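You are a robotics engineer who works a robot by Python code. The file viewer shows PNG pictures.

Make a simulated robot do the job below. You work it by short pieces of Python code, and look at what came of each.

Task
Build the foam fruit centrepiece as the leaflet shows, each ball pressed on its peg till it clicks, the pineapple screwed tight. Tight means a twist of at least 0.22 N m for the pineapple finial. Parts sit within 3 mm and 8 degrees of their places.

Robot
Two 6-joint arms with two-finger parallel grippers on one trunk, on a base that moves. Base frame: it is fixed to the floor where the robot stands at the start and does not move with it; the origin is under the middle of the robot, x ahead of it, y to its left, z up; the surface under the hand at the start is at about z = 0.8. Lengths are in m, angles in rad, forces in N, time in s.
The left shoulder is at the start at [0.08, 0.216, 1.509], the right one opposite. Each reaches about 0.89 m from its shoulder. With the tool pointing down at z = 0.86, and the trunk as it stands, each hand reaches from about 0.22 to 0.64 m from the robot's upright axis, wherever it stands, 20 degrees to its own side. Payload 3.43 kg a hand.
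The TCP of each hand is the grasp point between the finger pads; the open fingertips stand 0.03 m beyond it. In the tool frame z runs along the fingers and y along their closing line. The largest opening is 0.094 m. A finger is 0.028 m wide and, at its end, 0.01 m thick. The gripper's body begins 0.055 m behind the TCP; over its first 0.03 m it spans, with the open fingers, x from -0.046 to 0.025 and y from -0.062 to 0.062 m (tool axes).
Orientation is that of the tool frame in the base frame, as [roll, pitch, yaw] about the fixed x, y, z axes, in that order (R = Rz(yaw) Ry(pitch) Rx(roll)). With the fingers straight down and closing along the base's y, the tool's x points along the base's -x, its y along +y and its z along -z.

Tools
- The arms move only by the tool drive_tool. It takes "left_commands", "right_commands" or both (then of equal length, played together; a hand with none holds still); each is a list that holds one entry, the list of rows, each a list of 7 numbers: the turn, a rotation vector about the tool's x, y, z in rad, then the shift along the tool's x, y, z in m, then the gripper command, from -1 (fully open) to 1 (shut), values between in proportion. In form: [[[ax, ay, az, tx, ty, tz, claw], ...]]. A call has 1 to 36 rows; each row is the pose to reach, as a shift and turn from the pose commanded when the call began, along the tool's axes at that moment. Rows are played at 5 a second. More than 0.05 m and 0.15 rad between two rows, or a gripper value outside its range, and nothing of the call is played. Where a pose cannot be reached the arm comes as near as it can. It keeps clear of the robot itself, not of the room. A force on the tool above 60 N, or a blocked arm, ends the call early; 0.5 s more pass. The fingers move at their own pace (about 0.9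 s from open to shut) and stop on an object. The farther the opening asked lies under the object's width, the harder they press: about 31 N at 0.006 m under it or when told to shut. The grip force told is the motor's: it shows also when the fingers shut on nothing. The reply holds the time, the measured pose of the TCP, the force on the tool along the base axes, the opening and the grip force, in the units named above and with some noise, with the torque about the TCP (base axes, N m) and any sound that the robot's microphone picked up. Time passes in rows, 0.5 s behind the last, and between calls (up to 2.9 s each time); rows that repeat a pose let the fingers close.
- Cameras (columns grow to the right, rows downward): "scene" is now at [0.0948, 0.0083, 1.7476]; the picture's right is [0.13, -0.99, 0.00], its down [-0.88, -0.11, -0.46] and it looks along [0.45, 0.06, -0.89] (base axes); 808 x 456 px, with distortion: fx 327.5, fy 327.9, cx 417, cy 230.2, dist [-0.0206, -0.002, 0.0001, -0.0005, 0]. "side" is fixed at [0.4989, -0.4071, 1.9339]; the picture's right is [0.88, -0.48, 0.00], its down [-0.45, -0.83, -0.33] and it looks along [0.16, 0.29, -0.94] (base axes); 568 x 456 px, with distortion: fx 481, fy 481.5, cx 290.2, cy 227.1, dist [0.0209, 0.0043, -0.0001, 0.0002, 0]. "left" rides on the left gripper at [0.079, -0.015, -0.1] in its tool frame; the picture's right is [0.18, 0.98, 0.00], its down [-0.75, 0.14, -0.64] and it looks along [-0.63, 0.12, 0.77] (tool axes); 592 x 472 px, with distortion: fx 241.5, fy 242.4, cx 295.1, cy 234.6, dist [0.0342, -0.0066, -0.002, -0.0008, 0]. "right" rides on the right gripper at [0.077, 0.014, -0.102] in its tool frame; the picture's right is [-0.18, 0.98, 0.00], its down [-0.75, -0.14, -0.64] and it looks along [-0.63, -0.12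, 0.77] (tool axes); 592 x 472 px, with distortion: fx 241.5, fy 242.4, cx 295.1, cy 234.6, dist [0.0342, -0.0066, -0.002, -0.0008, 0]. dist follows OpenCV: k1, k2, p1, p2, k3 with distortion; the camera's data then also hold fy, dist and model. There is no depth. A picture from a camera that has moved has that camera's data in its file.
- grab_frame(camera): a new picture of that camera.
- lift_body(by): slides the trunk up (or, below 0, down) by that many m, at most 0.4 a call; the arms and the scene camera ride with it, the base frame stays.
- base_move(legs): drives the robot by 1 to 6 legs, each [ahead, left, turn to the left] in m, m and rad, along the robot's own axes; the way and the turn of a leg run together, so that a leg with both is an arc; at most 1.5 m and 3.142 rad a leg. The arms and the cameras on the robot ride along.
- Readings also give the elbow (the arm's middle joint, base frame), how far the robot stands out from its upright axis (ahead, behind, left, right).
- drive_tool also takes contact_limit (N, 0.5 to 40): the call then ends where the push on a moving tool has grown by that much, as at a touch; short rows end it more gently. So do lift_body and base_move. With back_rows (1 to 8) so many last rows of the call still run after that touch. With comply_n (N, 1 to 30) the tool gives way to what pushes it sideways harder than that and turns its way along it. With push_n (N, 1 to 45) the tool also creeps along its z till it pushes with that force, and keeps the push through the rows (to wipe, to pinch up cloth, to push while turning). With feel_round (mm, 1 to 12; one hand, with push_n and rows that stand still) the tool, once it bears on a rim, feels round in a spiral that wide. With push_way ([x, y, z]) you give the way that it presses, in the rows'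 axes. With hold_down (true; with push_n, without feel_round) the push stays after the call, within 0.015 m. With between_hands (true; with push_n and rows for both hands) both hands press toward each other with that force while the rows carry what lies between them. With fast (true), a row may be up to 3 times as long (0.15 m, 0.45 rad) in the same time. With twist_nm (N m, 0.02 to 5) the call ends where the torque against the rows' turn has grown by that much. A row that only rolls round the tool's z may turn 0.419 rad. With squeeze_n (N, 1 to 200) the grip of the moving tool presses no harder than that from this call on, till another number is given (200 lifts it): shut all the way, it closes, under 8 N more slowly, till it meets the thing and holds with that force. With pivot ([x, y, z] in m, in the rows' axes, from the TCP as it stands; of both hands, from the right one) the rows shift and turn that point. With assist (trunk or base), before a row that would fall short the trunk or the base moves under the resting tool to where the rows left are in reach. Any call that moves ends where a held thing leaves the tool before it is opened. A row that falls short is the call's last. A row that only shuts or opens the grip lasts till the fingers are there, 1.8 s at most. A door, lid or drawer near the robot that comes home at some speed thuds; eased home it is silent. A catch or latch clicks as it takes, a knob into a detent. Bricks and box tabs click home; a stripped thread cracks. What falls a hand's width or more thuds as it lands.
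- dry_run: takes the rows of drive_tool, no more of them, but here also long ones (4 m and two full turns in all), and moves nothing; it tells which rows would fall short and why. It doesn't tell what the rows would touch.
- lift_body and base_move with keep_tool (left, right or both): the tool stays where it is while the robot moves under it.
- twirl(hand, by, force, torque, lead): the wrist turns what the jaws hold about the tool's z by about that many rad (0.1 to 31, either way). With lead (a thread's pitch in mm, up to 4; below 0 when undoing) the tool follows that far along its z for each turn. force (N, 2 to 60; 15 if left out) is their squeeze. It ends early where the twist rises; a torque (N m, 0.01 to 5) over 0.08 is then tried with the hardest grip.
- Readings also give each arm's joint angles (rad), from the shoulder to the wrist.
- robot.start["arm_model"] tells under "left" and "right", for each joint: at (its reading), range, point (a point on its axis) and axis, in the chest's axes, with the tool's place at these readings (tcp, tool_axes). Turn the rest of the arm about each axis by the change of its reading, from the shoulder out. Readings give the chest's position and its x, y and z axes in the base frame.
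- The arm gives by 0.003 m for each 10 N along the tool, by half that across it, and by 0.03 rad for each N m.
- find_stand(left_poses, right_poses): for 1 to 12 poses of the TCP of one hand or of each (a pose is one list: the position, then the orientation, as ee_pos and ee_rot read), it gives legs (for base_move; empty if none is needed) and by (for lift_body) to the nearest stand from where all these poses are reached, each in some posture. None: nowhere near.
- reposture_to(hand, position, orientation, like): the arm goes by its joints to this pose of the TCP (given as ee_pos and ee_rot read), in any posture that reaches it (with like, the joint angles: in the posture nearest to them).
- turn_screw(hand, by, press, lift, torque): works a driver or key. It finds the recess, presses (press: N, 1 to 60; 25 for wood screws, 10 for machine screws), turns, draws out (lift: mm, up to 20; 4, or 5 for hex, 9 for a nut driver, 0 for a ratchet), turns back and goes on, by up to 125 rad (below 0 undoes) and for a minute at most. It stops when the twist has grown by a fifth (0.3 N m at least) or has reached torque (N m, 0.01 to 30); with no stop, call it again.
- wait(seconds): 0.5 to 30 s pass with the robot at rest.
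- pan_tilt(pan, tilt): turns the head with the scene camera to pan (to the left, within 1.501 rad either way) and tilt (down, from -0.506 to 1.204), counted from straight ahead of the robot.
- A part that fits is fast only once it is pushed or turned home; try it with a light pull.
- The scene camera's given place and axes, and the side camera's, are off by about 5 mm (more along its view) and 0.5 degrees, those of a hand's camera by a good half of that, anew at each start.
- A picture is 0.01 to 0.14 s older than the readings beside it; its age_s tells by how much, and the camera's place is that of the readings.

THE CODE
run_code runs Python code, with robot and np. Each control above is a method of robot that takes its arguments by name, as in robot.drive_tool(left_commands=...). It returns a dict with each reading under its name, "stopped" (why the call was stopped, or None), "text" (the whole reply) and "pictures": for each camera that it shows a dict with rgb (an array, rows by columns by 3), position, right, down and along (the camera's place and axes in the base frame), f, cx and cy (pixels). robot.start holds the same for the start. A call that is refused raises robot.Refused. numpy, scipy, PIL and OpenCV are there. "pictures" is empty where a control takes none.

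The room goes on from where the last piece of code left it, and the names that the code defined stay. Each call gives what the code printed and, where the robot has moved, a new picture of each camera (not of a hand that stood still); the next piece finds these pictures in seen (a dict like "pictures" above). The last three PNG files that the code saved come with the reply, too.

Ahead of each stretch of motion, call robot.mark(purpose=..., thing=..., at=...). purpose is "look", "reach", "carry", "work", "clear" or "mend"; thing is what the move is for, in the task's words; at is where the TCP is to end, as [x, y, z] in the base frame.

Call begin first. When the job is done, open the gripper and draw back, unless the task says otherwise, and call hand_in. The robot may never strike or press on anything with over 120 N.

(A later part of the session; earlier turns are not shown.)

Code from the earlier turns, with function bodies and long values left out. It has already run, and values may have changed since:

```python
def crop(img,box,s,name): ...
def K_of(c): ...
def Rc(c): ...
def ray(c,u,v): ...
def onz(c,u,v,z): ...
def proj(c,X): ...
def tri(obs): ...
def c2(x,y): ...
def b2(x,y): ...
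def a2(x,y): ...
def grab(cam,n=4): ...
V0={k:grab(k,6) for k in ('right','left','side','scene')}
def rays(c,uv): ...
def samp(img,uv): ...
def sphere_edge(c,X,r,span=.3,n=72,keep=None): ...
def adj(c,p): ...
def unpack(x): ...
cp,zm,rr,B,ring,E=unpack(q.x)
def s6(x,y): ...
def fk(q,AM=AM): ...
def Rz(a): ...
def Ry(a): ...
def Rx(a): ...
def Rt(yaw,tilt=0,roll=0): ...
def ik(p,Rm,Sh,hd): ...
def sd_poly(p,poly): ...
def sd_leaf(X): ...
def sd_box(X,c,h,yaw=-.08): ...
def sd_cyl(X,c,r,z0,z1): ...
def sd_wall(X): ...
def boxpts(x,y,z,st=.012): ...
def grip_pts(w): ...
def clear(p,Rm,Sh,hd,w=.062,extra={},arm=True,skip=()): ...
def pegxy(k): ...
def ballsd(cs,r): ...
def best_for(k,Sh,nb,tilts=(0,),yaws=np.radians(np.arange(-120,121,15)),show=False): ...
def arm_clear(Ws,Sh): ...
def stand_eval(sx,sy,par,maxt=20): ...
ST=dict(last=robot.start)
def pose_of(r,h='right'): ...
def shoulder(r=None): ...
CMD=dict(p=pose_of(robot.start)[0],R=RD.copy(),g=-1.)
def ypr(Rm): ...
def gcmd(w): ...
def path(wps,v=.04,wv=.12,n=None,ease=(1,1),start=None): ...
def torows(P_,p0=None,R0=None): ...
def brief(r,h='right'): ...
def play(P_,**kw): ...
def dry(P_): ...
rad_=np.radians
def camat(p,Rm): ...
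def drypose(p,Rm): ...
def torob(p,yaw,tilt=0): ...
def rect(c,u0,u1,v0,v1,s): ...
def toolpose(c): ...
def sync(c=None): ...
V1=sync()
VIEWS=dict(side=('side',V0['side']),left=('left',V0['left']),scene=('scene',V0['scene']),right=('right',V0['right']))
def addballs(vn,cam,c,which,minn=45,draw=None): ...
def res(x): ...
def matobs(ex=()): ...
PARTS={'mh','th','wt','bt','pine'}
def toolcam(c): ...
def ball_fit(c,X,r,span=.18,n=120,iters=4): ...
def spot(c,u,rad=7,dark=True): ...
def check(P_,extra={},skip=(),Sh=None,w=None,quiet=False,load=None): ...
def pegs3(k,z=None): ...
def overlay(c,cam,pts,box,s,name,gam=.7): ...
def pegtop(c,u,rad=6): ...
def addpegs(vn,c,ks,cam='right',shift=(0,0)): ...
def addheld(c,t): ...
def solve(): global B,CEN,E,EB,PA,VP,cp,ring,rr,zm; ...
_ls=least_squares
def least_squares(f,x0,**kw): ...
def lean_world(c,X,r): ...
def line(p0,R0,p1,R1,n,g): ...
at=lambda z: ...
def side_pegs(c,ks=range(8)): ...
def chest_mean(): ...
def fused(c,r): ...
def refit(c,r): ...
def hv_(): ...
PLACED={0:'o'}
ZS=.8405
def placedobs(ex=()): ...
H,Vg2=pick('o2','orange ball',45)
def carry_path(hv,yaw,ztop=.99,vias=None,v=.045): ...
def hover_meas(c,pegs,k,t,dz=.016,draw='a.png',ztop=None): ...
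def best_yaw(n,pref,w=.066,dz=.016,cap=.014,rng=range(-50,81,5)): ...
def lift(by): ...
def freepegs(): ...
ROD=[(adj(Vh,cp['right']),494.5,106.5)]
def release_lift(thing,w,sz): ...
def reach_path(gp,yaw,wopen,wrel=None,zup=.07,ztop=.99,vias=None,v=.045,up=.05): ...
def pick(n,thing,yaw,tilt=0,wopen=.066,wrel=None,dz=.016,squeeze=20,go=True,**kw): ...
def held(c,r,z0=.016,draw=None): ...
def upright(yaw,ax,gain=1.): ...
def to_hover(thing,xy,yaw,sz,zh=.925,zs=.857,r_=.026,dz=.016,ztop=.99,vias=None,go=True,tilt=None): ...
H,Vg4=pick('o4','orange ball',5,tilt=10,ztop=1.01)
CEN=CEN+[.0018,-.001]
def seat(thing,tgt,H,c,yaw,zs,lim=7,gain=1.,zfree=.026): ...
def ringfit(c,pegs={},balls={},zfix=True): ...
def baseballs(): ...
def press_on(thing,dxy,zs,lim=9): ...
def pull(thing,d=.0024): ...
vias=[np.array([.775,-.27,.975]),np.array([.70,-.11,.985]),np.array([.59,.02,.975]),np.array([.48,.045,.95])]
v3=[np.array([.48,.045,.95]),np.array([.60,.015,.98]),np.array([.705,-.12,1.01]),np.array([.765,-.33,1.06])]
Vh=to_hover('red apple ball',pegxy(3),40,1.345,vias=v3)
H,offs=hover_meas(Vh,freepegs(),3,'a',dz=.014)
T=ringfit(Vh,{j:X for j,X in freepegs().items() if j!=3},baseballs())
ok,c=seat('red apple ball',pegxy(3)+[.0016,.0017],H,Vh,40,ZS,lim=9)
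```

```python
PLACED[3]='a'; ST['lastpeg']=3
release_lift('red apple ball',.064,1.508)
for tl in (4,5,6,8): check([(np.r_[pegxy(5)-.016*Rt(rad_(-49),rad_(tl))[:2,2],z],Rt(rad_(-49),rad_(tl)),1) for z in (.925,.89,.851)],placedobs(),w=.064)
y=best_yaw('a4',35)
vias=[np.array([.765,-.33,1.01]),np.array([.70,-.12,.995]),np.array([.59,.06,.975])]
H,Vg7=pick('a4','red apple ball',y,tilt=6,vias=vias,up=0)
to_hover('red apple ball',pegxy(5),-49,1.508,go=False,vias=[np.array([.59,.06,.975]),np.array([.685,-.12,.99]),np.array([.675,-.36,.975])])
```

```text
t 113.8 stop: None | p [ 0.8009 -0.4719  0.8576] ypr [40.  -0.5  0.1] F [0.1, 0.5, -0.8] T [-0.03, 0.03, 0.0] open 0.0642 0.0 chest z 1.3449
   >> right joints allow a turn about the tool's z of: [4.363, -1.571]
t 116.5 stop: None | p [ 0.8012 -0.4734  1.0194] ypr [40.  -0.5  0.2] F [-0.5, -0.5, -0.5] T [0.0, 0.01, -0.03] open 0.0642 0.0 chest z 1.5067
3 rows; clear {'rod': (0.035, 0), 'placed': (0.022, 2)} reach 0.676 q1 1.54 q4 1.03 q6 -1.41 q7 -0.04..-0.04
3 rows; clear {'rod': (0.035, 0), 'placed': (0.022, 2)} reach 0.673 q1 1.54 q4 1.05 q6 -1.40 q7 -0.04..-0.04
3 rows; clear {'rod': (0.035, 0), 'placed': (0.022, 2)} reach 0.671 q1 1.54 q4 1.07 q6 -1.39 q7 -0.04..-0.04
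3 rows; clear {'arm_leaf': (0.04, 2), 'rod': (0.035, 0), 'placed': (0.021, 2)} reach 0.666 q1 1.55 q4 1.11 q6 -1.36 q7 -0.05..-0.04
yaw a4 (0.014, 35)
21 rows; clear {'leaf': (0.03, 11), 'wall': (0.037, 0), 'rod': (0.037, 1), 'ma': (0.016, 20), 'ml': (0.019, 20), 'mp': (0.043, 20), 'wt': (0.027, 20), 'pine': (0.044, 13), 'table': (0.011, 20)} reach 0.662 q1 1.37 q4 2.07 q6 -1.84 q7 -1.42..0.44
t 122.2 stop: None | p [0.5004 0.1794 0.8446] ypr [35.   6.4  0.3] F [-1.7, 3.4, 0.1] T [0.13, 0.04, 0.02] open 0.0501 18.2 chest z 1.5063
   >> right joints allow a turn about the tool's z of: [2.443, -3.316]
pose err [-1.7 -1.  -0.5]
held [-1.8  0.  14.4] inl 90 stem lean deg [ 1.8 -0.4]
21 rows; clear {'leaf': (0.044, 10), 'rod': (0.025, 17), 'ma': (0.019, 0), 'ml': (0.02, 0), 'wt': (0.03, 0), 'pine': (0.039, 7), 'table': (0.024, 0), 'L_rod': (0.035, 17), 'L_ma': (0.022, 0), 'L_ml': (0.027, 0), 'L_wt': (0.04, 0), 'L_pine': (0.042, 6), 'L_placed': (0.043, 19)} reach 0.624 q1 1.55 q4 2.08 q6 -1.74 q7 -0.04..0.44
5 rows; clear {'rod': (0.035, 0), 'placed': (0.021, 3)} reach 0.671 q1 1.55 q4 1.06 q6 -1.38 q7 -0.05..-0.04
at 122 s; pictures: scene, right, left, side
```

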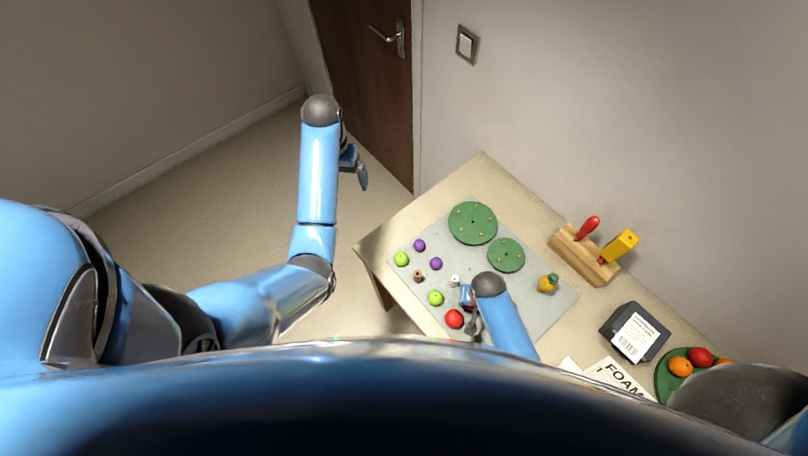

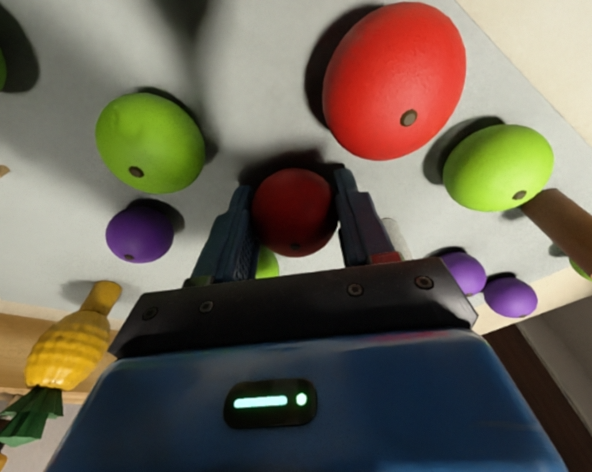

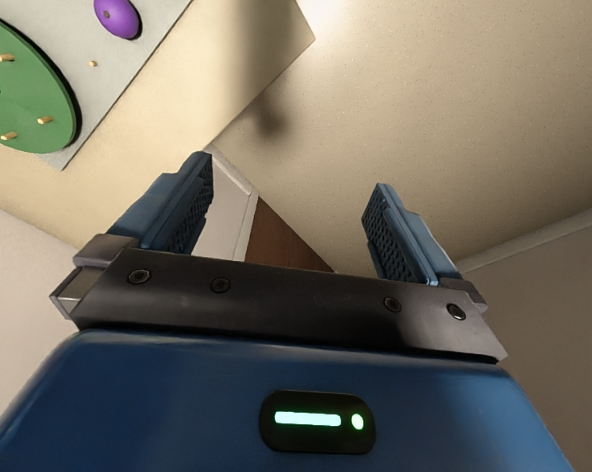

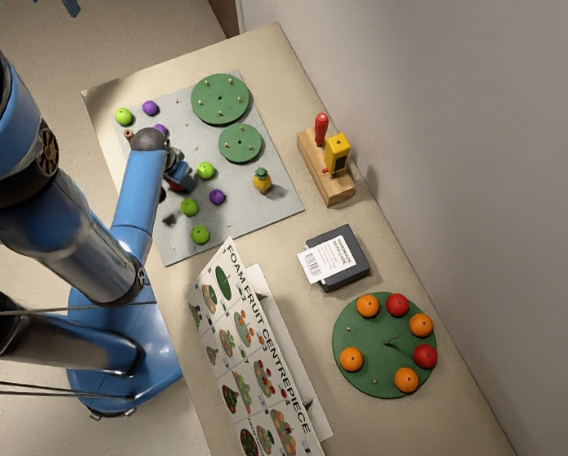

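```python
PIC=dict(a4=hv_())
def base_place(thing,k,yaw,vias,t='a'):
    Vh=to_hover(thing,pegxy(k),yaw,ST['last']['chest position'][2],vias=vias); PIC[f'h{k}']=Vh
    H,offs=hover_meas(Vh,freepegs(),k,t,dz=.015)
    T=ringfit(Vh,{j:X for j,X in freepegs().items() if j!=k},baseballs()); o=(T(pegs3(k))-pegs3(k))[:2]; print('off',o*1000)
    if k in offs and np.linalg.norm(offs[k]-o)<.0012: o=.7*o+.3*offs[k]
    assert np.linalg.norm(o)<.005 and abs(H[0][1])<.001
    ok,c=seat(thing,pegxy(k)+o,H,Vh,yaw,ZS,lim=9)
    if ok: print('pull',pull(thing)); PLACED[k]=t; ST['lastpeg']=k
    return ok,c,H,Vh
ok,c,H,Vh=base_place('red apple ball',5,-49,[np.array([.59,.06,.975]),np.array([.685,-.12,.99]),np.array([.67,-.36,.975])])
```

```text
21 rows; clear {'leaf': (0.044, 10), 'rod': (0.027, 18), 'ma': (0.019, 0), 'ml': (0.02, 0), 'wt': (0.03, 0), 'pine': (0.039, 7), 'table': (0.024, 0), 'L_rod': (0.039, 17), 'L_ma': (0.022, 0), 'L_ml': (0.027, 0), 'L_wt': (0.04, 0), 'L_pine': (0.042, 6), 'L_placed': (0.043, 19)} reach 0.624 q1 1.55 q4 2.08 q6 -1.74 q7 -0.04..0.44
5 rows; clear {'rod': (0.035, 0), 'placed': (0.021, 3)} reach 0.670 q1 1.55 q4 1.06 q6 -1.38 q7 -0.05..-0.04
t 126.8 stop: None | p [ 0.6745 -0.4652  0.9239] ypr [-49.    6.    0.1] F [-0.2, -0.3, -0.9] T [0.0, -0.01, -0.04] open 0.0501 17.3 chest z 1.5063
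   >> right joints allow a turn about the tool's z of: [2.967, -2.967]
pose err [ 0.  -1.6 -1.2]
held [-1.7  0.  14.2] inl 86 stem lean deg [ 0.7 -0.7]
  peg 5 [1.2 0.6] 103 24 
  ball 6 [ 1.1  0.  -0.4] at z [1.  0.1] 88 
  ball 4 [  9.5  -4.9 -14.6] at z [0.6 3.6] 24 no
  ball 2 [ 1.8  0.4 -1.1] at z [0.6 0.6] 115 
  ball 1 [ 0.3  0.3 -0.1] at z [0.1 0.3] 95 
  ball 3 [ 5.7 -1.3 -4.3] at z [1.5 0.7] 96 no
  fit [ 1.1  0.3 -0.6] deg 0.16 rms 0.25
off [1.2648 0.0658]
t 128.3 stop: None | p [ 0.6764 -0.4614  0.8809] ypr [-48.9   5.4  -0.5] F [-0.7, -0.2, -0.6] T [0.01, -0.01, 0.0] open 0.0501 17.7 chest z 1.5063
   >> right joints allow a turn about the tool's z of: [2.967, -2.967]
t 130.7 stop: stopped in row 8 (right hand): the force on the tool changed by as much as was asked; the commanded pose now lies on the row's line, as far along as the tool got | p [ 0.6755 -0.4633  0.8538] ypr [-49.    5.3  -0.7] F [-1.2, -3.0, 3.2] T [-0.11, 0.12, -0.01] open 0.0501 18.0 chest z 1.5066
   >> right joints allow a turn about the tool's z of: [2.967, -2.967] | heard: snap | stopped in row 8 (right hand): the force on the tool changed by as much as was asked; the commanded pose now lies on the row's line, as far along as the tool got
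ball at [ 0.6774 -0.4653  0.8401] want [ 0.6769 -0.4651  0.8405]
t 131.7 stop: None | p [ 0.6773 -0.4628  0.8574] ypr [-48.9   5.5  -0.4] F [-0.3, -0.7, 0.7] T [-0.03, 0.02, 0.0] open 0.0501 18.3 chest z 1.5067
   >> right joints allow a turn about the tool's z of: [2.967, -2.967] | heard: pop
pull 0.7
at 132 s; pictures: scene, right, side, a.png
```

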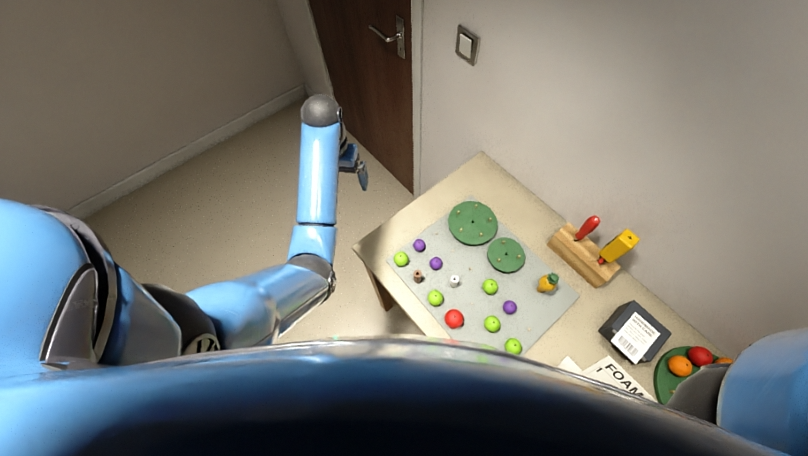

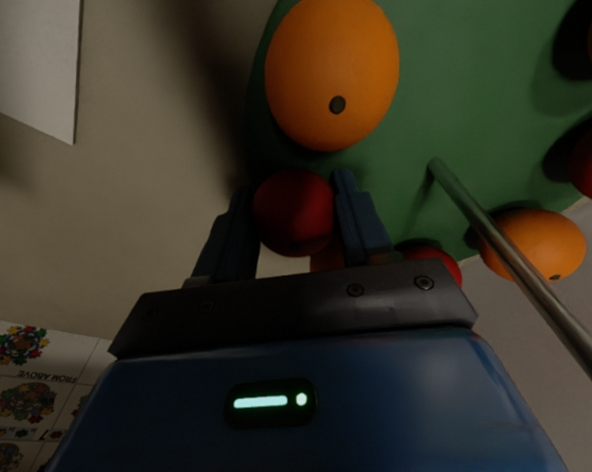

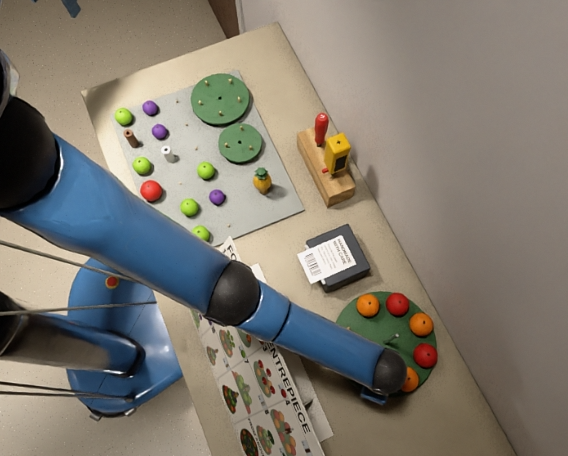

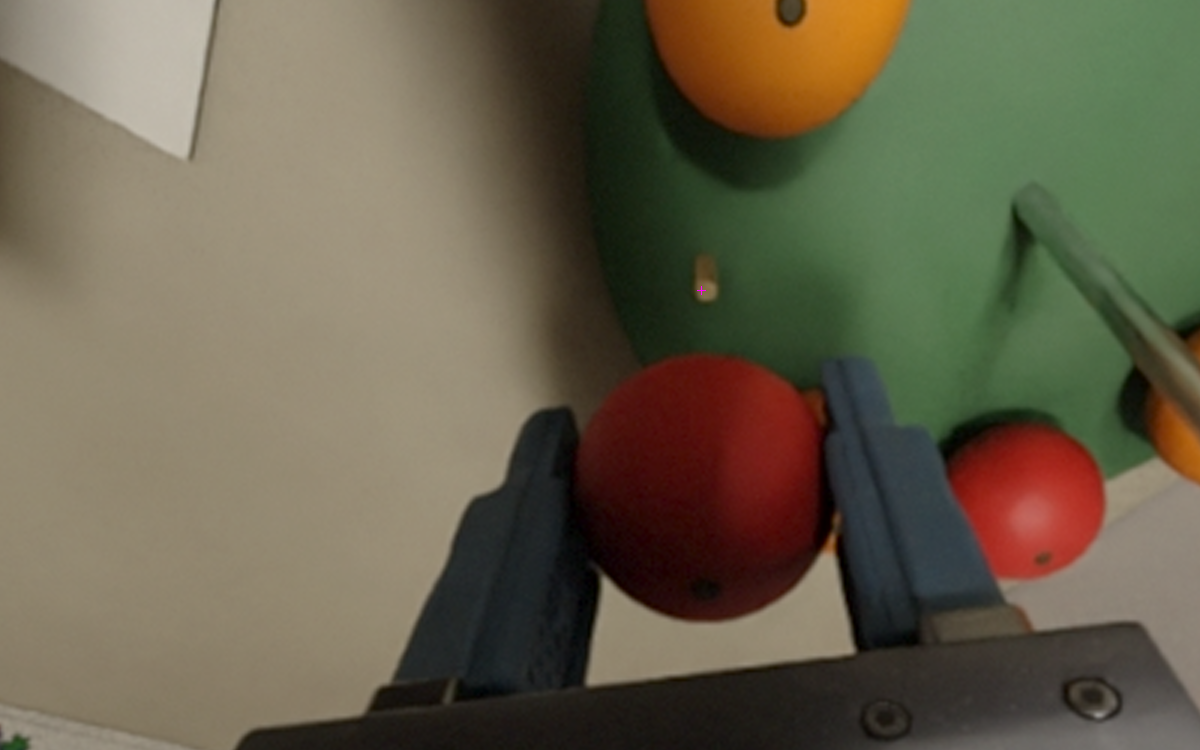

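```python
def pull(thing,F=2.2):
    d=(np.clip(ST['last']['right_force'][2],-1,4)+F)/2600; up=CMD['p']+[0,0,d]; robot.mark(purpose='work',thing=thing,at=up.tolist())
    r=play([(up,CMD['R'],1.)]*3); ST['pop']='pop' in r['text']; return r['right_force'][2]
PLACED.pop(5)
top=CMD['p']+[-.0003,-.0005,.017]
robot.mark(purpose='mend',thing='red apple ball',at=top.tolist())
r=play(path([(top,ypr(CMD['R']),None)],v=.01))
Rp=ST['Rp']; pe=np.r_[top[:2],ST['at'](ZS-.005)[2]]
robot.mark(purpose='mend',thing='red apple ball',at=(pe+[0,0,.005]).tolist())
r=play(line(top,Rp,pe,Rp,7,1.),contact_limit=9)
c=hv_(); pp,RR=toolpose(c); print('ball at',pp+RR@ST['hb']); CMD['R']=Rp; CMD['p']=np.r_[top[:2],pp[2] if r['stopped'] else pe[2]]
if 'snap' in r['text']: print('pull',pull('red apple ball'),ST['pop'])
```

```text
t 133.1 stop: None | p [ 0.6759 -0.4616  0.8753] ypr [-48.9   5.5  -0.5] F [-0.2, -0.6, -0.9] T [0.01, 0.0, 0.0] open 0.0501 18.0 chest z 1.5066
   >> right joints allow a turn about the tool's z of: [2.967, -2.967]
t 135.5 stop: stopped in row 7 (right hand): the force on the tool changed by as much as was asked; the commanded pose now lies on the row's line, as far along as the tool got | p [ 0.6765 -0.4628  0.8534] ypr [-48.9   5.4  -0.8] F [-0.6, 0.6, 2.7] T [-0.12, 0.06, 0.02] open 0.0501 18.2 chest z 1.5066
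   >> right joints allow a turn about the tool's z of: [2.967, -2.967] | heard: snap | stopped in row 7 (right hand): the force on the tool changed by as much as was asked; the commanded pose now lies on the row's line, as far along as the tool got
ball at [ 0.6783 -0.4648  0.84  ]
t 136.2 stop: None | p [ 0.6763 -0.4626  0.8534] ypr [-49.1   5.6  -0.7] F [1.4, -1.9, -2.3] T [-0.08, 0.07, -0.05] open 0.0501 18.2 chest z 1.5086
   >> right joints allow a turn about the tool's z of: [2.967, -2.967]
pull -2.3 False
at 136 s; pictures: scene, right, side
```

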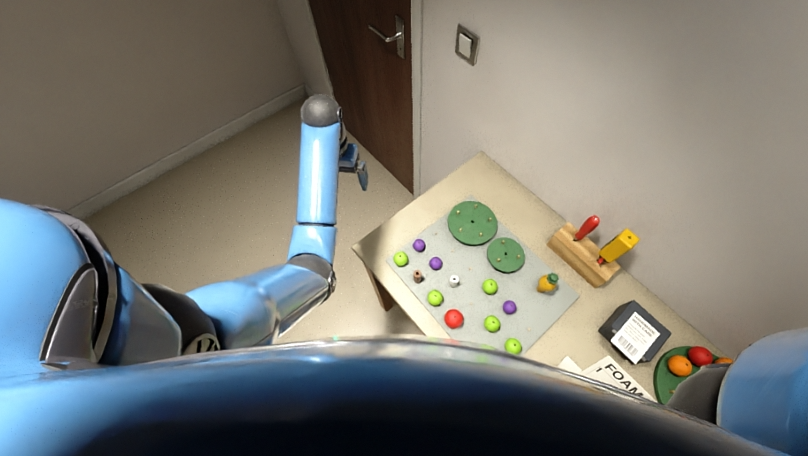

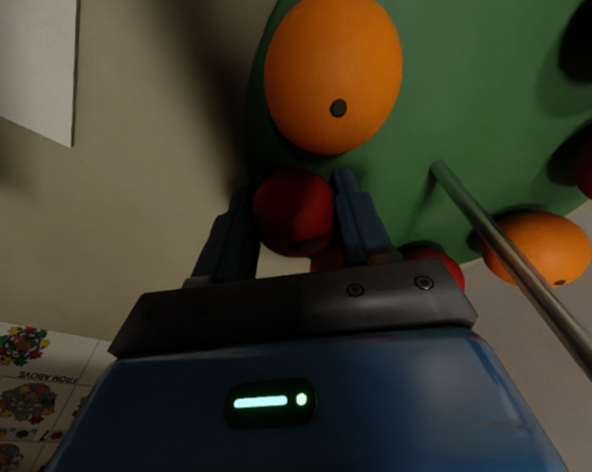

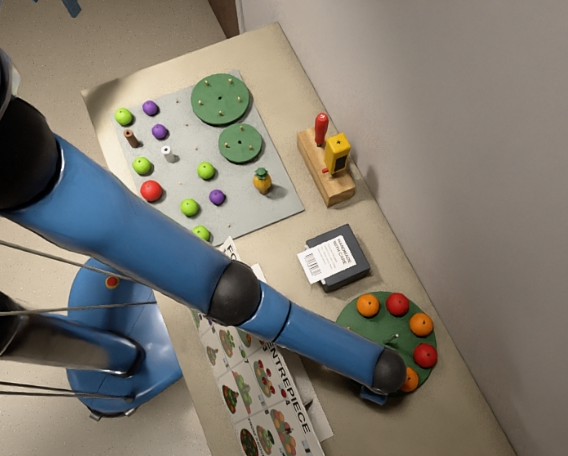

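```python
PLACED[5]='a'; ST['lastpeg']=5
for tl in (0,-6,-10): check([(np.r_[pegxy(7)-.016*Rt(rad_(40),rad_(tl))[:2,2],z],Rt(rad_(40),rad_(tl)),1) for z in (.925,.89,.851)],placedobs(),w=.064)
y=best_yaw('a3',40)
vias=[np.array([.67,-.36,.975]),np.array([.69,-.12,.99]),np.array([.56,.08,.975])]
H,Vg8=pick('a3','red apple ball',y,tilt=-6,vias=vias,wrel=.064,up=.055)
v7=[np.array([.56,.08,.975]),np.array([.705,-.11,.99]),np.array([.70,-.26,.975])]
to_hover('red apple ball',pegxy(7),40,1.508,go=False,vias=v7); PIC['a3']=Vg8
```

```text
3 rows; clear {'arm_leaf': (0.023, 2), 'rod': (0.035, 0), 'placed': (0.022, 2)} reach 0.628 q1 1.35 q4 1.35 q6 -1.58 q7 -1.40..-1.40
3 rows; clear {'arm_leaf': (0.029, 2), 'rod': (0.035, 2), 'placed': (0.022, 2)} reach 0.632 q1 1.30 q4 1.33 q6 -1.59 q7 -1.35..-1.32
3 rows; clear {'arm_leaf': (0.033, 2), 'rod': (0.035, 2), 'printer': (0.042, 2), 'placed': (0.021, 2)} reach 0.636 q1 1.26 q4 1.31 q6 -1.60 q7 -1.32..-1.27
yaw a3 (0.014, 40)
25 rows; clear {'rod': (0.025, 3), 'ml': (0.022, 24), 'pine': (0.041, 14), 'table': (0.011, 24), 'placed': (0.021, 0)} reach 0.670 q1 1.54 q4 2.04 q6 -1.86 q7 -0.15..0.52
t 143.5 stop: None | p [0.4318 0.1884 0.847 ] ypr [40.3 -6.  -0.1] F [-0.3, -0.1, 1.0] T [0.03, 0.02, -0.01] open 0.0502 17.6 chest z 1.5064
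   >> right joints allow a turn about the tool's z of: [2.443, -3.491]
pose err [-1.3  0.1  1.2]
held [-0.5  0.2 15.9] inl 85 stem lean deg [-0.6  0.8]
20 rows; clear {'rod': (0.041, 19), 'ml': (0.026, 0), 'table': (0.024, 0), 'L_ml': (0.033, 0), 'L_pine': (0.041, 8), 'L_placed': (0.044, 19)} reach 0.580 q1 1.30 q4 2.02 q6 -1.93 q7 -1.35..0.52
5 rows; clear {'arm_leaf': (0.028, 4), 'rod': (0.035, 4), 'placed': (0.021, 3)} reach 0.630 q1 1.30 q4 1.33 q6 -1.60 q7 -1.35..-1.32
at 144 s; pictures: scene, right, side
```

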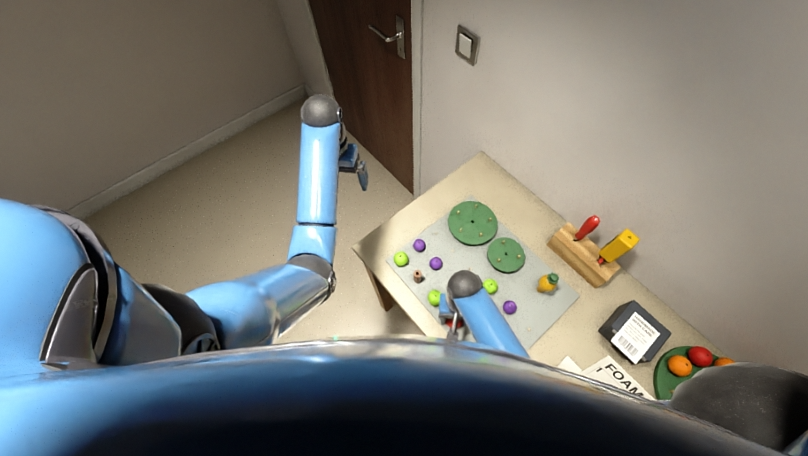

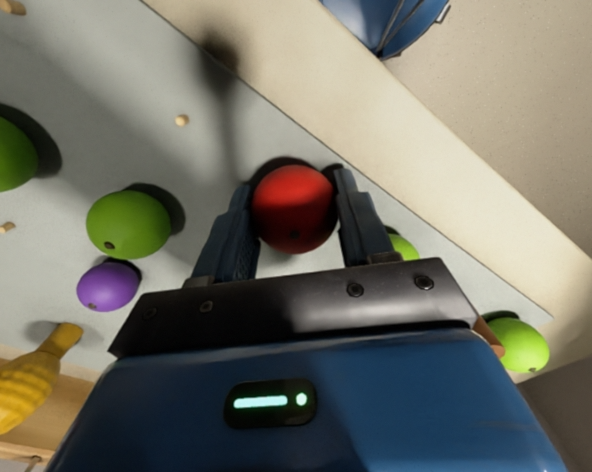

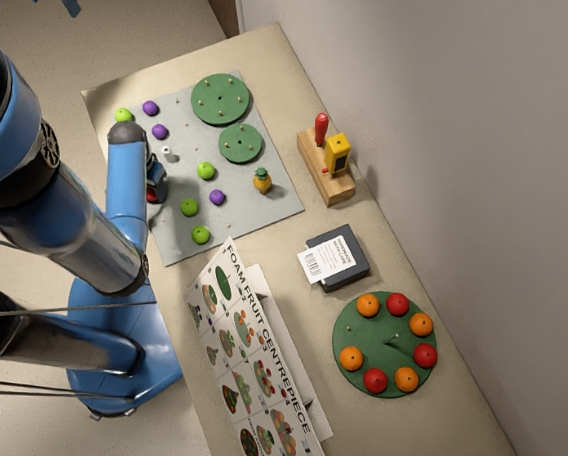

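```python
def base_place(thing,k,yaw,vias,t='a'):
    Vh=to_hover(thing,pegxy(k),yaw,ST['last']['chest position'][2],vias=vias); PIC[f'h{k}']=Vh
    H,offs=hover_meas(Vh,freepegs(),k,t,dz=.015)
    T=ringfit(Vh,{j:X for j,X in freepegs().items() if j!=k},baseballs()); o=(T(pegs3(k))-pegs3(k))[:2]; print('off',o*1000)
    if k in offs and np.linalg.norm(offs[k]-o)<.0012: o=.7*o+.3*offs[k]
    assert np.linalg.norm(o)<.006 and abs(H[0][1])<.001
    ok,c=seat(thing,pegxy(k)+o,H,Vh,yaw,ZS,lim=9)
    if ok:
        print('pull',pull(thing),ST['pop'])
        if not ST['pop']: PLACED[k]=t; ST['lastpeg']=k
    return ok,c,H,Vh
ok,c,H,Vh=base_place('red apple ball',7,40,v7)
```

```text
20 rows; clear {'rod': (0.041, 19), 'ml': (0.026, 0), 'table': (0.024, 0), 'L_ml': (0.033, 0), 'L_pine': (0.041, 8), 'L_placed': (0.044, 19)} reach 0.580 q1 1.30 q4 2.02 q6 -1.93 q7 -1.35..0.52
5 rows; clear {'arm_leaf': (0.027, 4), 'rod': (0.035, 4), 'placed': (0.021, 3)} reach 0.629 q1 1.30 q4 1.34 q6 -1.60 q7 -1.35..-1.32
t 148.1 stop: None | p [ 0.686  -0.3399  0.9242] ypr [40.3 -6.  -0.1] F [-0.3, -0.6, -0.4] T [-0.02, 0.0, 0.0] open 0.0502 18.5 chest z 1.5064
   >> right joints allow a turn about the tool's z of: [4.363, -1.571]
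pose err [-0.7  0.4 -0.9]
held [-1.   0.1 16.2] inl 84 stem lean deg [1.1 1.2]
  peg 7 [6.2 0.8] 7 49 no
  ball 0 [-10.5  -2.3  14.3] at z [-1.3  1.7] 53 no
  ball 6 [ 1.8  3.5 -0.7] at z [1.7 3.6] 120 
  ball 4 [ 2.5  2.8 -1.8] at z [1.4 3.9] 119 
  ball 3 [ 4.6  2.  -3.2] at z [1.7 3.6] 120 
  ball 5 [ 2.   3.4 -1.1] at z [1.7 3.9] 118 
  fit [ 1.8  3.6 -0.4] deg -0.02 rms 0.39
off [1.8534 3.5826]
t 149.4 stop: None | p [ 0.6886 -0.3371  0.8828] ypr [40.3 -7.   0.9] F [1.2, -0.2, -0.2] T [-0.02, -0.03, 0.03] open 0.0502 18.2 chest z 1.5064
   >> right joints allow a turn about the tool's z of: [4.189, -1.571]
t 151.4 stop: None | p [ 0.6881 -0.3374  0.8568] ypr [40.2 -6.9  0.8] F [-1.8, 0.3, 8.5] T [0.04, 0.06, -0.03] open 0.0502 18.2 chest z 1.5083
   >> right joints allow a turn about the tool's z of: [4.189, -1.571] | heard: snap
ball at [ 0.6865 -0.3387  0.8406] want [ 0.6862 -0.3376  0.8405]
t 152.0 stop: None | p [ 0.6881 -0.3375  0.8568] ypr [40.3 -7.   0.8] F [-2.3, 1.0, 4.3] T [-0.02, -0.06, 0.04] open 0.0502 18.3 chest z 1.5068
   >> right joints allow a turn about the tool's z of: [4.189, -1.571]
pull 4.3 False
at 152 s; pictures: scene, right, side, a.png
```

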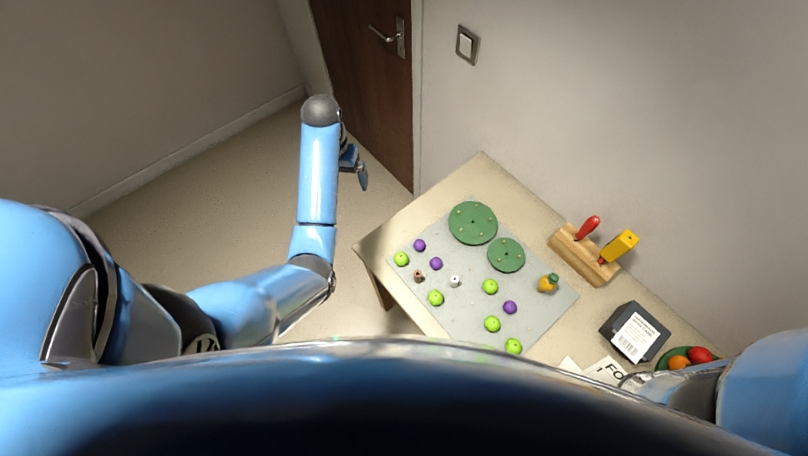

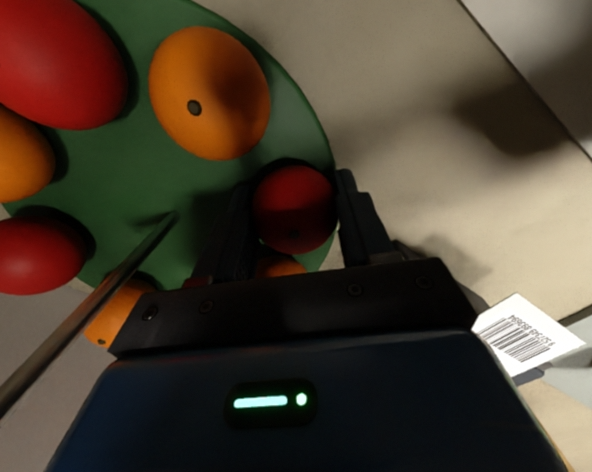

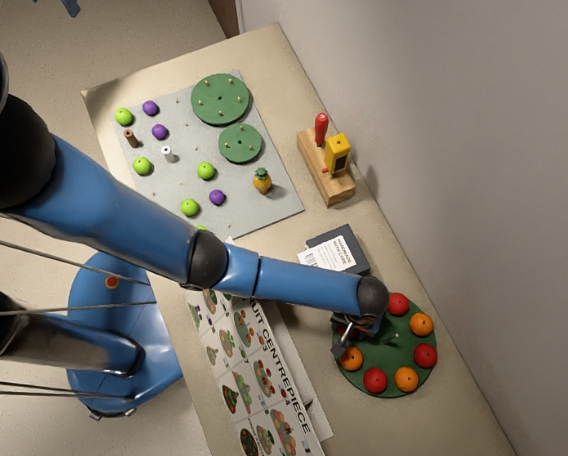

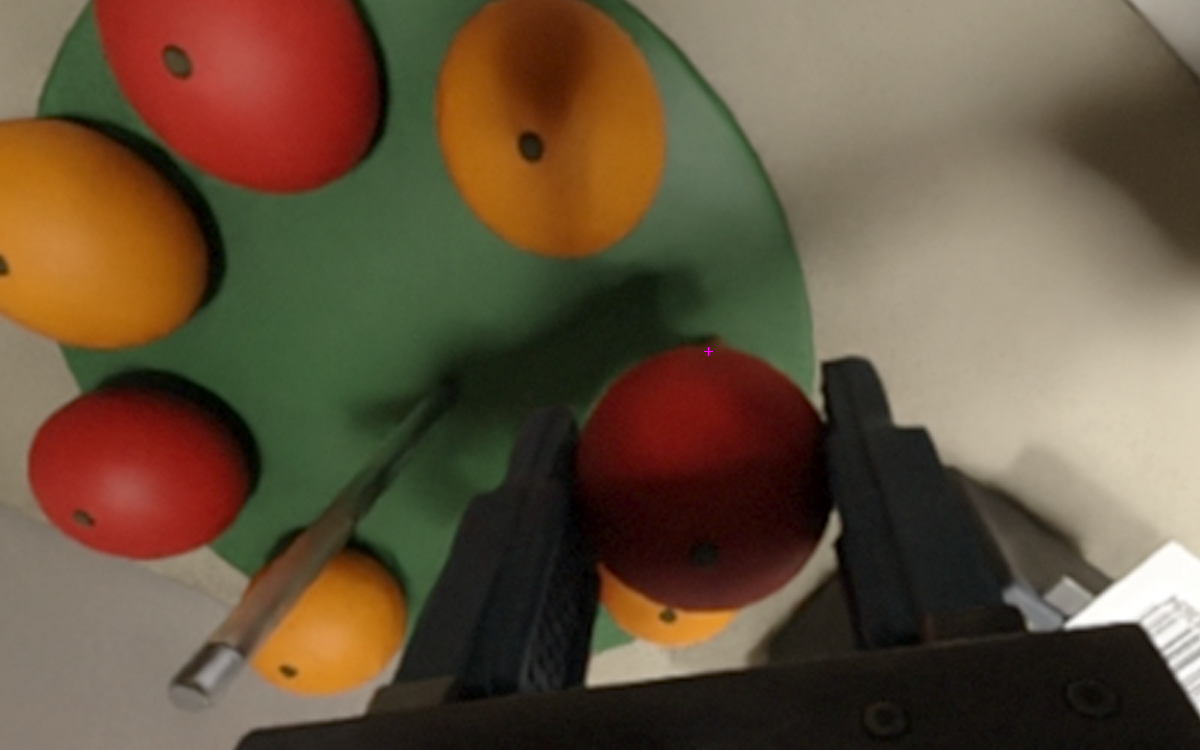

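```python
up=CMD['p']+[0,0,.0031]; robot.mark(purpose='work',thing='red apple ball',at=up.tolist())
r=play([(up,CMD['R'],1.)]*3)
crop(Vg2['rgb'],(340,50,470,160),8,'a.png')
crop(V1['rgb'],(420,210,500,280),10,'b.png')
crop(Vg4['rgb'],(0,215,230,345),5,'c.png')
```

```text
t 152.7 stop: None | p [ 0.6881 -0.3374  0.8568] ypr [40.2 -7.   0.6] F [-0.3, -0.4, -3.4] T [-0.09, -0.05, -0.03] open 0.0502 18.5 chest z 1.507
   >> right joints allow a turn about the tool's z of: [4.189, -1.571]
at 153 s; pictures: scene, side, a.png, b.png, c.png
```

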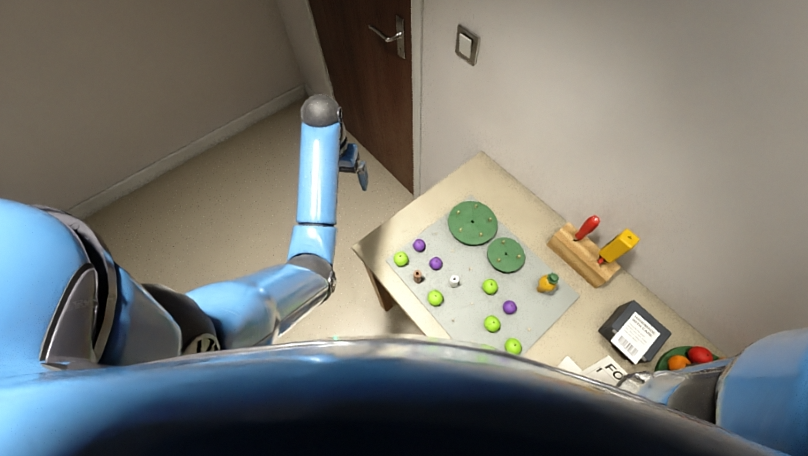

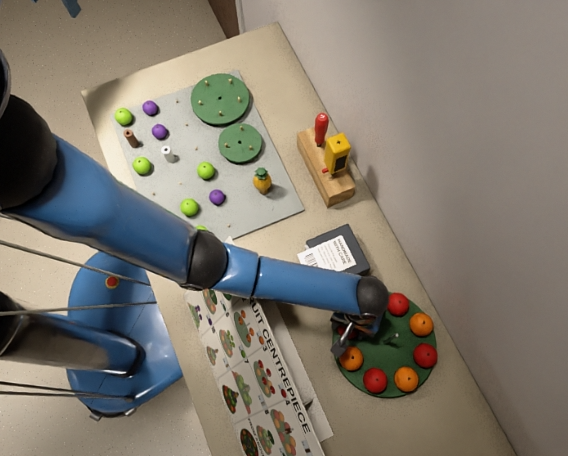

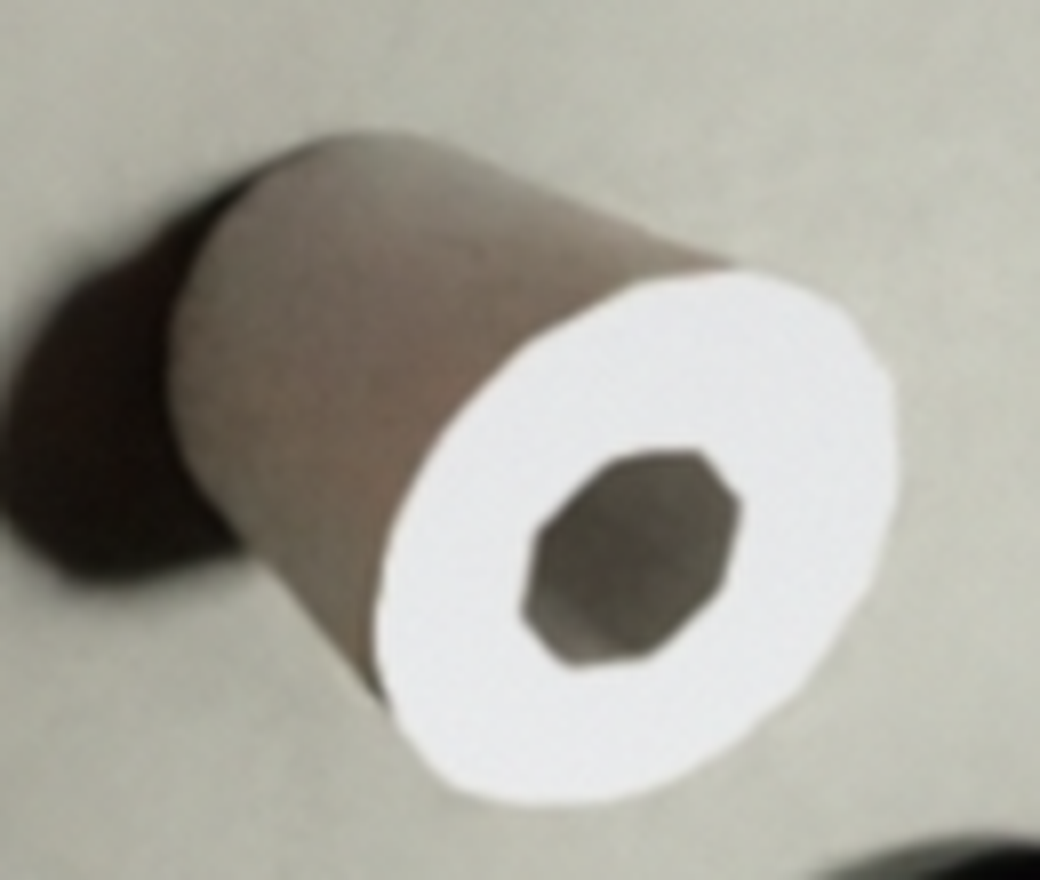

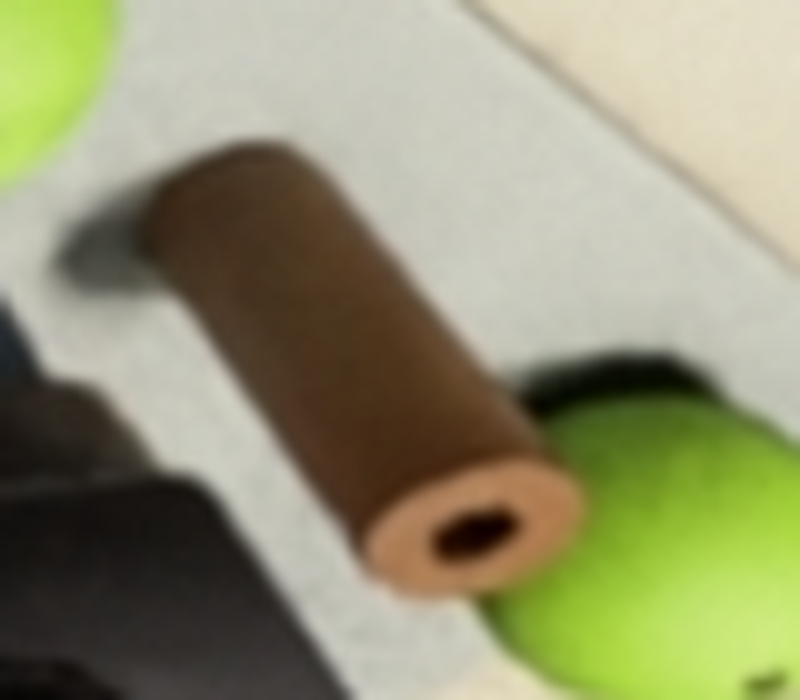

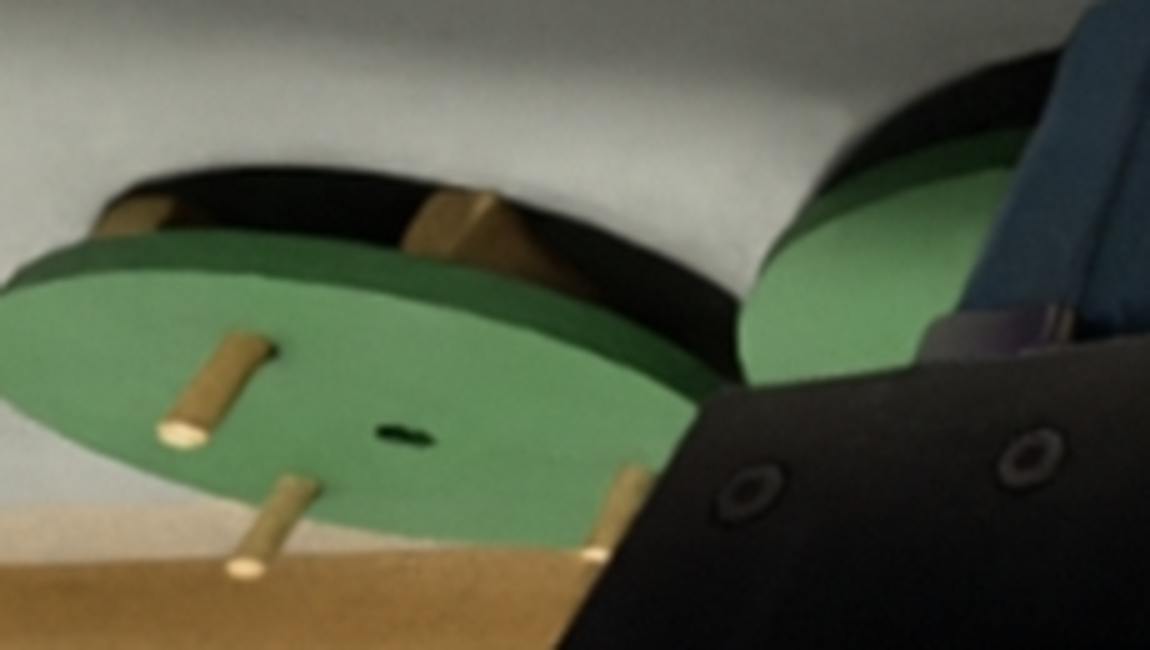

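```python
CEN=CEN+[.0008,.0024]
A=lambda c:adj(c,cp['right'])
def circ(P_):
    P_=np.array(P_)[:,:2]; s=_ls(lambda x:np.linalg.norm(P_-x[:2],axis=1)-x[2],np.r_[P_.mean(0),.005]); return s.x
w8=lambda x,y:(340+x/8-.5,50+y/8-.5)
print('white hole',tri([(A(Vg2),*w8(632,557)),(adj(V0['left'],cp['left']),40+783/3-.5,212/3-.5),(adj(V0['side'],cp['side']),*c2(431,499))]))
print('white hole circ',circ([onz(A(Vg2),*w8(*p),.854) for p in ((697,450),(743,510),(722,593),(650,658),(570,667),(522,612),(537,530),(615,460))]))
print('white outer',circ([onz(A(Vg2),*w8(*p),.854) for p in ((740,271),(893,400),(870,590),(680,785),(500,800),(376,640),(420,465),(560,325))]))
print('white foot',[circ([onz(A(Vg2),*w8(*p),z) for p in ((400,132),(320,143),(245,190),(190,285),(168,380),(190,470))]) for z in (.803,.806)])
b10=lambda x,y:(420+x/10-.5,210+y/10-.5)
V1f=VIEWS['r1'][1]
print('brown hole',tri([(A(V1f),*b10(476,533)),(adj(V0['left'],cp['left']),40+1086/3-.5,22/3-.5),(adj(V0['side'],cp['side']),*c2(241,416))]))
print('brown outer',circ([onz(A(V1f),*b10(*p),.864) for p in ((365,560),(430,598),(530,570),(586,505),(530,457),(430,485))]))
cr=ROD[0][0]; r8=lambda x,y:(440+x/8-.5,60+y/8-.5)
print('rod top circ',circ([onz(cr,*r8(*p),.9485) for p in ((345,420),(390,492),(470,465),(533,360),(500,295),(420,325))]))
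cs=adj(V0['side'],cp['side']); cl=adj(V0['left'],cp['left']); l7=lambda x,y:(200+x/7-.5,140+y/7-.5)
MP=[tri([(cs,*c2(*a)),(cl,*l7(*b))]) for a,b in (((599,262),(1000,343)),((703,315),(731,428)),((795,247),(735,650)),((752,153),(966,697)),((633,162),(1130,523)))]
TP=[tri([(cs,*c2(*a)),(cl,*l7(*b))]) for a,b in (((731,473),(337,252)),((853,487),(165,427)),((808,386),(435,490)))]
for Pp,h in ((MP,E['mh']),(TP,E['th'])):
    c_=np.mean([p[0] for p in Pp],0); print('centre',c_,'hole',h)
    for p,e in Pp: print('  ',p,np.linalg.norm((p-c_)[:2]).round(4),np.degrees(np.arctan2(*(p-c_)[1::-1])).round(1),e)
c5=lambda x,y:(x/5-.5,215+y/5-.5); c4=A(Vg4)
print('top disc rim',circ([onz(c4,*c5(*p),.828) for p in ((0,295),(150,270),(400,293),(600,352),(695,405),(540,545),(300,505),(100,445))]))
for p in ((150,230),(400,252),(600,312)):
    o,d=ray(c4,*c5(*p)); ts=np.linspace(.1,.3,2000); X=o+ts[:,None]*d; i=np.argmax(np.linalg.norm(X[:,:2]-E['th'][:2],axis=1)<.055); print(X[i])
print('mid rim',circ([onz(cl,*l7(*p),.828) for p in ((595,480),(700,280),(900,197),(1100,240),(1100,655),(900,732),(700,680))]))
```

```text
white hole (array([0.5098, 0.2593, 0.8537]), [array([-0.1, -0. ]), array([-0. ,  0.7]), array([-0.2,  0.1])])
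white hole circ [0.51   0.2593 0.0049]
white outer [0.51   0.2594 0.0115]
white foot [array([0.51  , 0.2598, 0.0113]), array([0.5101, 0.2587, 0.0111])]
brown hole (array([0.4451, 0.3427, 0.8626]), [array([-0.1,  0. ]), array([-0.3,  0.9]), array([-0.3,  0.1])])
brown outer [0.4441 0.3403 0.011 ]
rod top circ [ 0.743  -0.4076  0.0032]
centre [0.7001 0.3476 0.8424] hole [0.6998 0.3476 0.828 ]
   [0.6457 0.3527 0.8427] 0.0547 174.7 [array([ 0.1, -0.3]), array([-0.2, -0.5])]
   [0.6798 0.299  0.84  ] 0.0527 -112.7 [array([ 0. , -0.2]), array([-0.1, -0.3])]
   [0.7408 0.3119 0.8437] 0.0541 -41.3 [array([ 0.1, -0.7]), array([-0.6, -0.9])]
   [0.7467 0.3753 0.8429] 0.0542 30.7 [array([-0. , -0.5]), array([-0.4, -0.5])]
   [0.6877 0.3993 0.8426] 0.0531 103.5 [array([0. , 0.1]), array([0.1, 0.1])]
centre [0.687  0.2034 0.8424] hole [0.6868 0.203  0.8283]
   [0.6509 0.2069 0.8426] 0.0363 174.5 [array([ 0.1, -0.1]), array([-0.1, -0.3])]
   [0.702  0.1702 0.8421] 0.0364 -65.6 [array([ 0.1, -0.2]), array([-0.2, -0.4])]
   [0.7081 0.2331 0.8425] 0.0364 54.6 [array([ 0. , -0.1]), array([-0.1, -0.1])]
top disc rim [0.6906 0.2009 0.0559]
[0.6319 0.2045 0.8229]
[0.6419 0.2347 0.8229]
[0.6628 0.2524 0.823 ]
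mid rim [0.6992 0.3476 0.0779]
at 153 s; pictures: none, as the robot has not moved
```

```python
E['bt']=np.array([.4448,.3420,.863]); E['wt']=np.array([.5099,.2593,.8537]); E['mh']=np.array([.7,.3476,.828]); E['th']=np.array([.6869,.2032,.828])
def grab_at(key,thing,gp,a,wopen,squeeze=20,go=True,extra={},**kw):
    Pf=reach_path(gp,a,wopen,**kw); m,qs,Dd=check(Pf,{**matobs([key]),**placedobs([ST.get('lastpeg')]),**extra})
    if not go: return Pf
    assert min(v[0] for v in m.values())>.004 and Dd<.679 and qs[:,5].min()>-2.0
    robot.mark(purpose='reach',thing=thing,at=gp.tolist())
    r=play(Pf+[(gp,Pf[-1][1],Pf[-1][2]),(gp,Pf[-1][1],1.)],squeeze_n=squeeze); assert not r['stopped']; PARTS.discard(key)
    c=hv_(); print('pose err',((toolpose(c)[0]-CMD['p'])*1000).round(1)); return c
gp=E['bt']+[0,0,.019]
Vb=grab_at('bt','brown spacer',gp,(rad_(45),0),.044,wrel=.064,vias=[np.array([.695,-.26,.975]),np.array([.705,-.11,.99]),np.array([.56,.16,.98])],zup=.06)
crop(Vb['rgb'],(220,110,380,280),6,'a.png')
```

```text
24 rows; clear {'arm_leaf': (0.032, 0), 'rod': (0.033, 0), 'ml': (0.034, 23), 'mp': (0.031, 23), 'pine': (0.036, 12), 'table': (0.022, 0), 'placed': (0.021, 1)} reach 0.631 q1 1.28 q4 1.96 q6 -1.90 q7 -1.33..0.56
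t 159.9 stop: None | p [0.4452 0.3426 0.883 ] ypr [44.9  0.2  0. ] F [-0.5, -0.4, 1.3] T [-0.03, -0.01, 0.02] open 0.021 18.3 chest z 1.507
   >> right joints allow a turn about the tool's z of: [2.443, -3.491]
pose err [-1.   0.6  0.8]
at 160 s; pictures: scene, right, side, a.png
```

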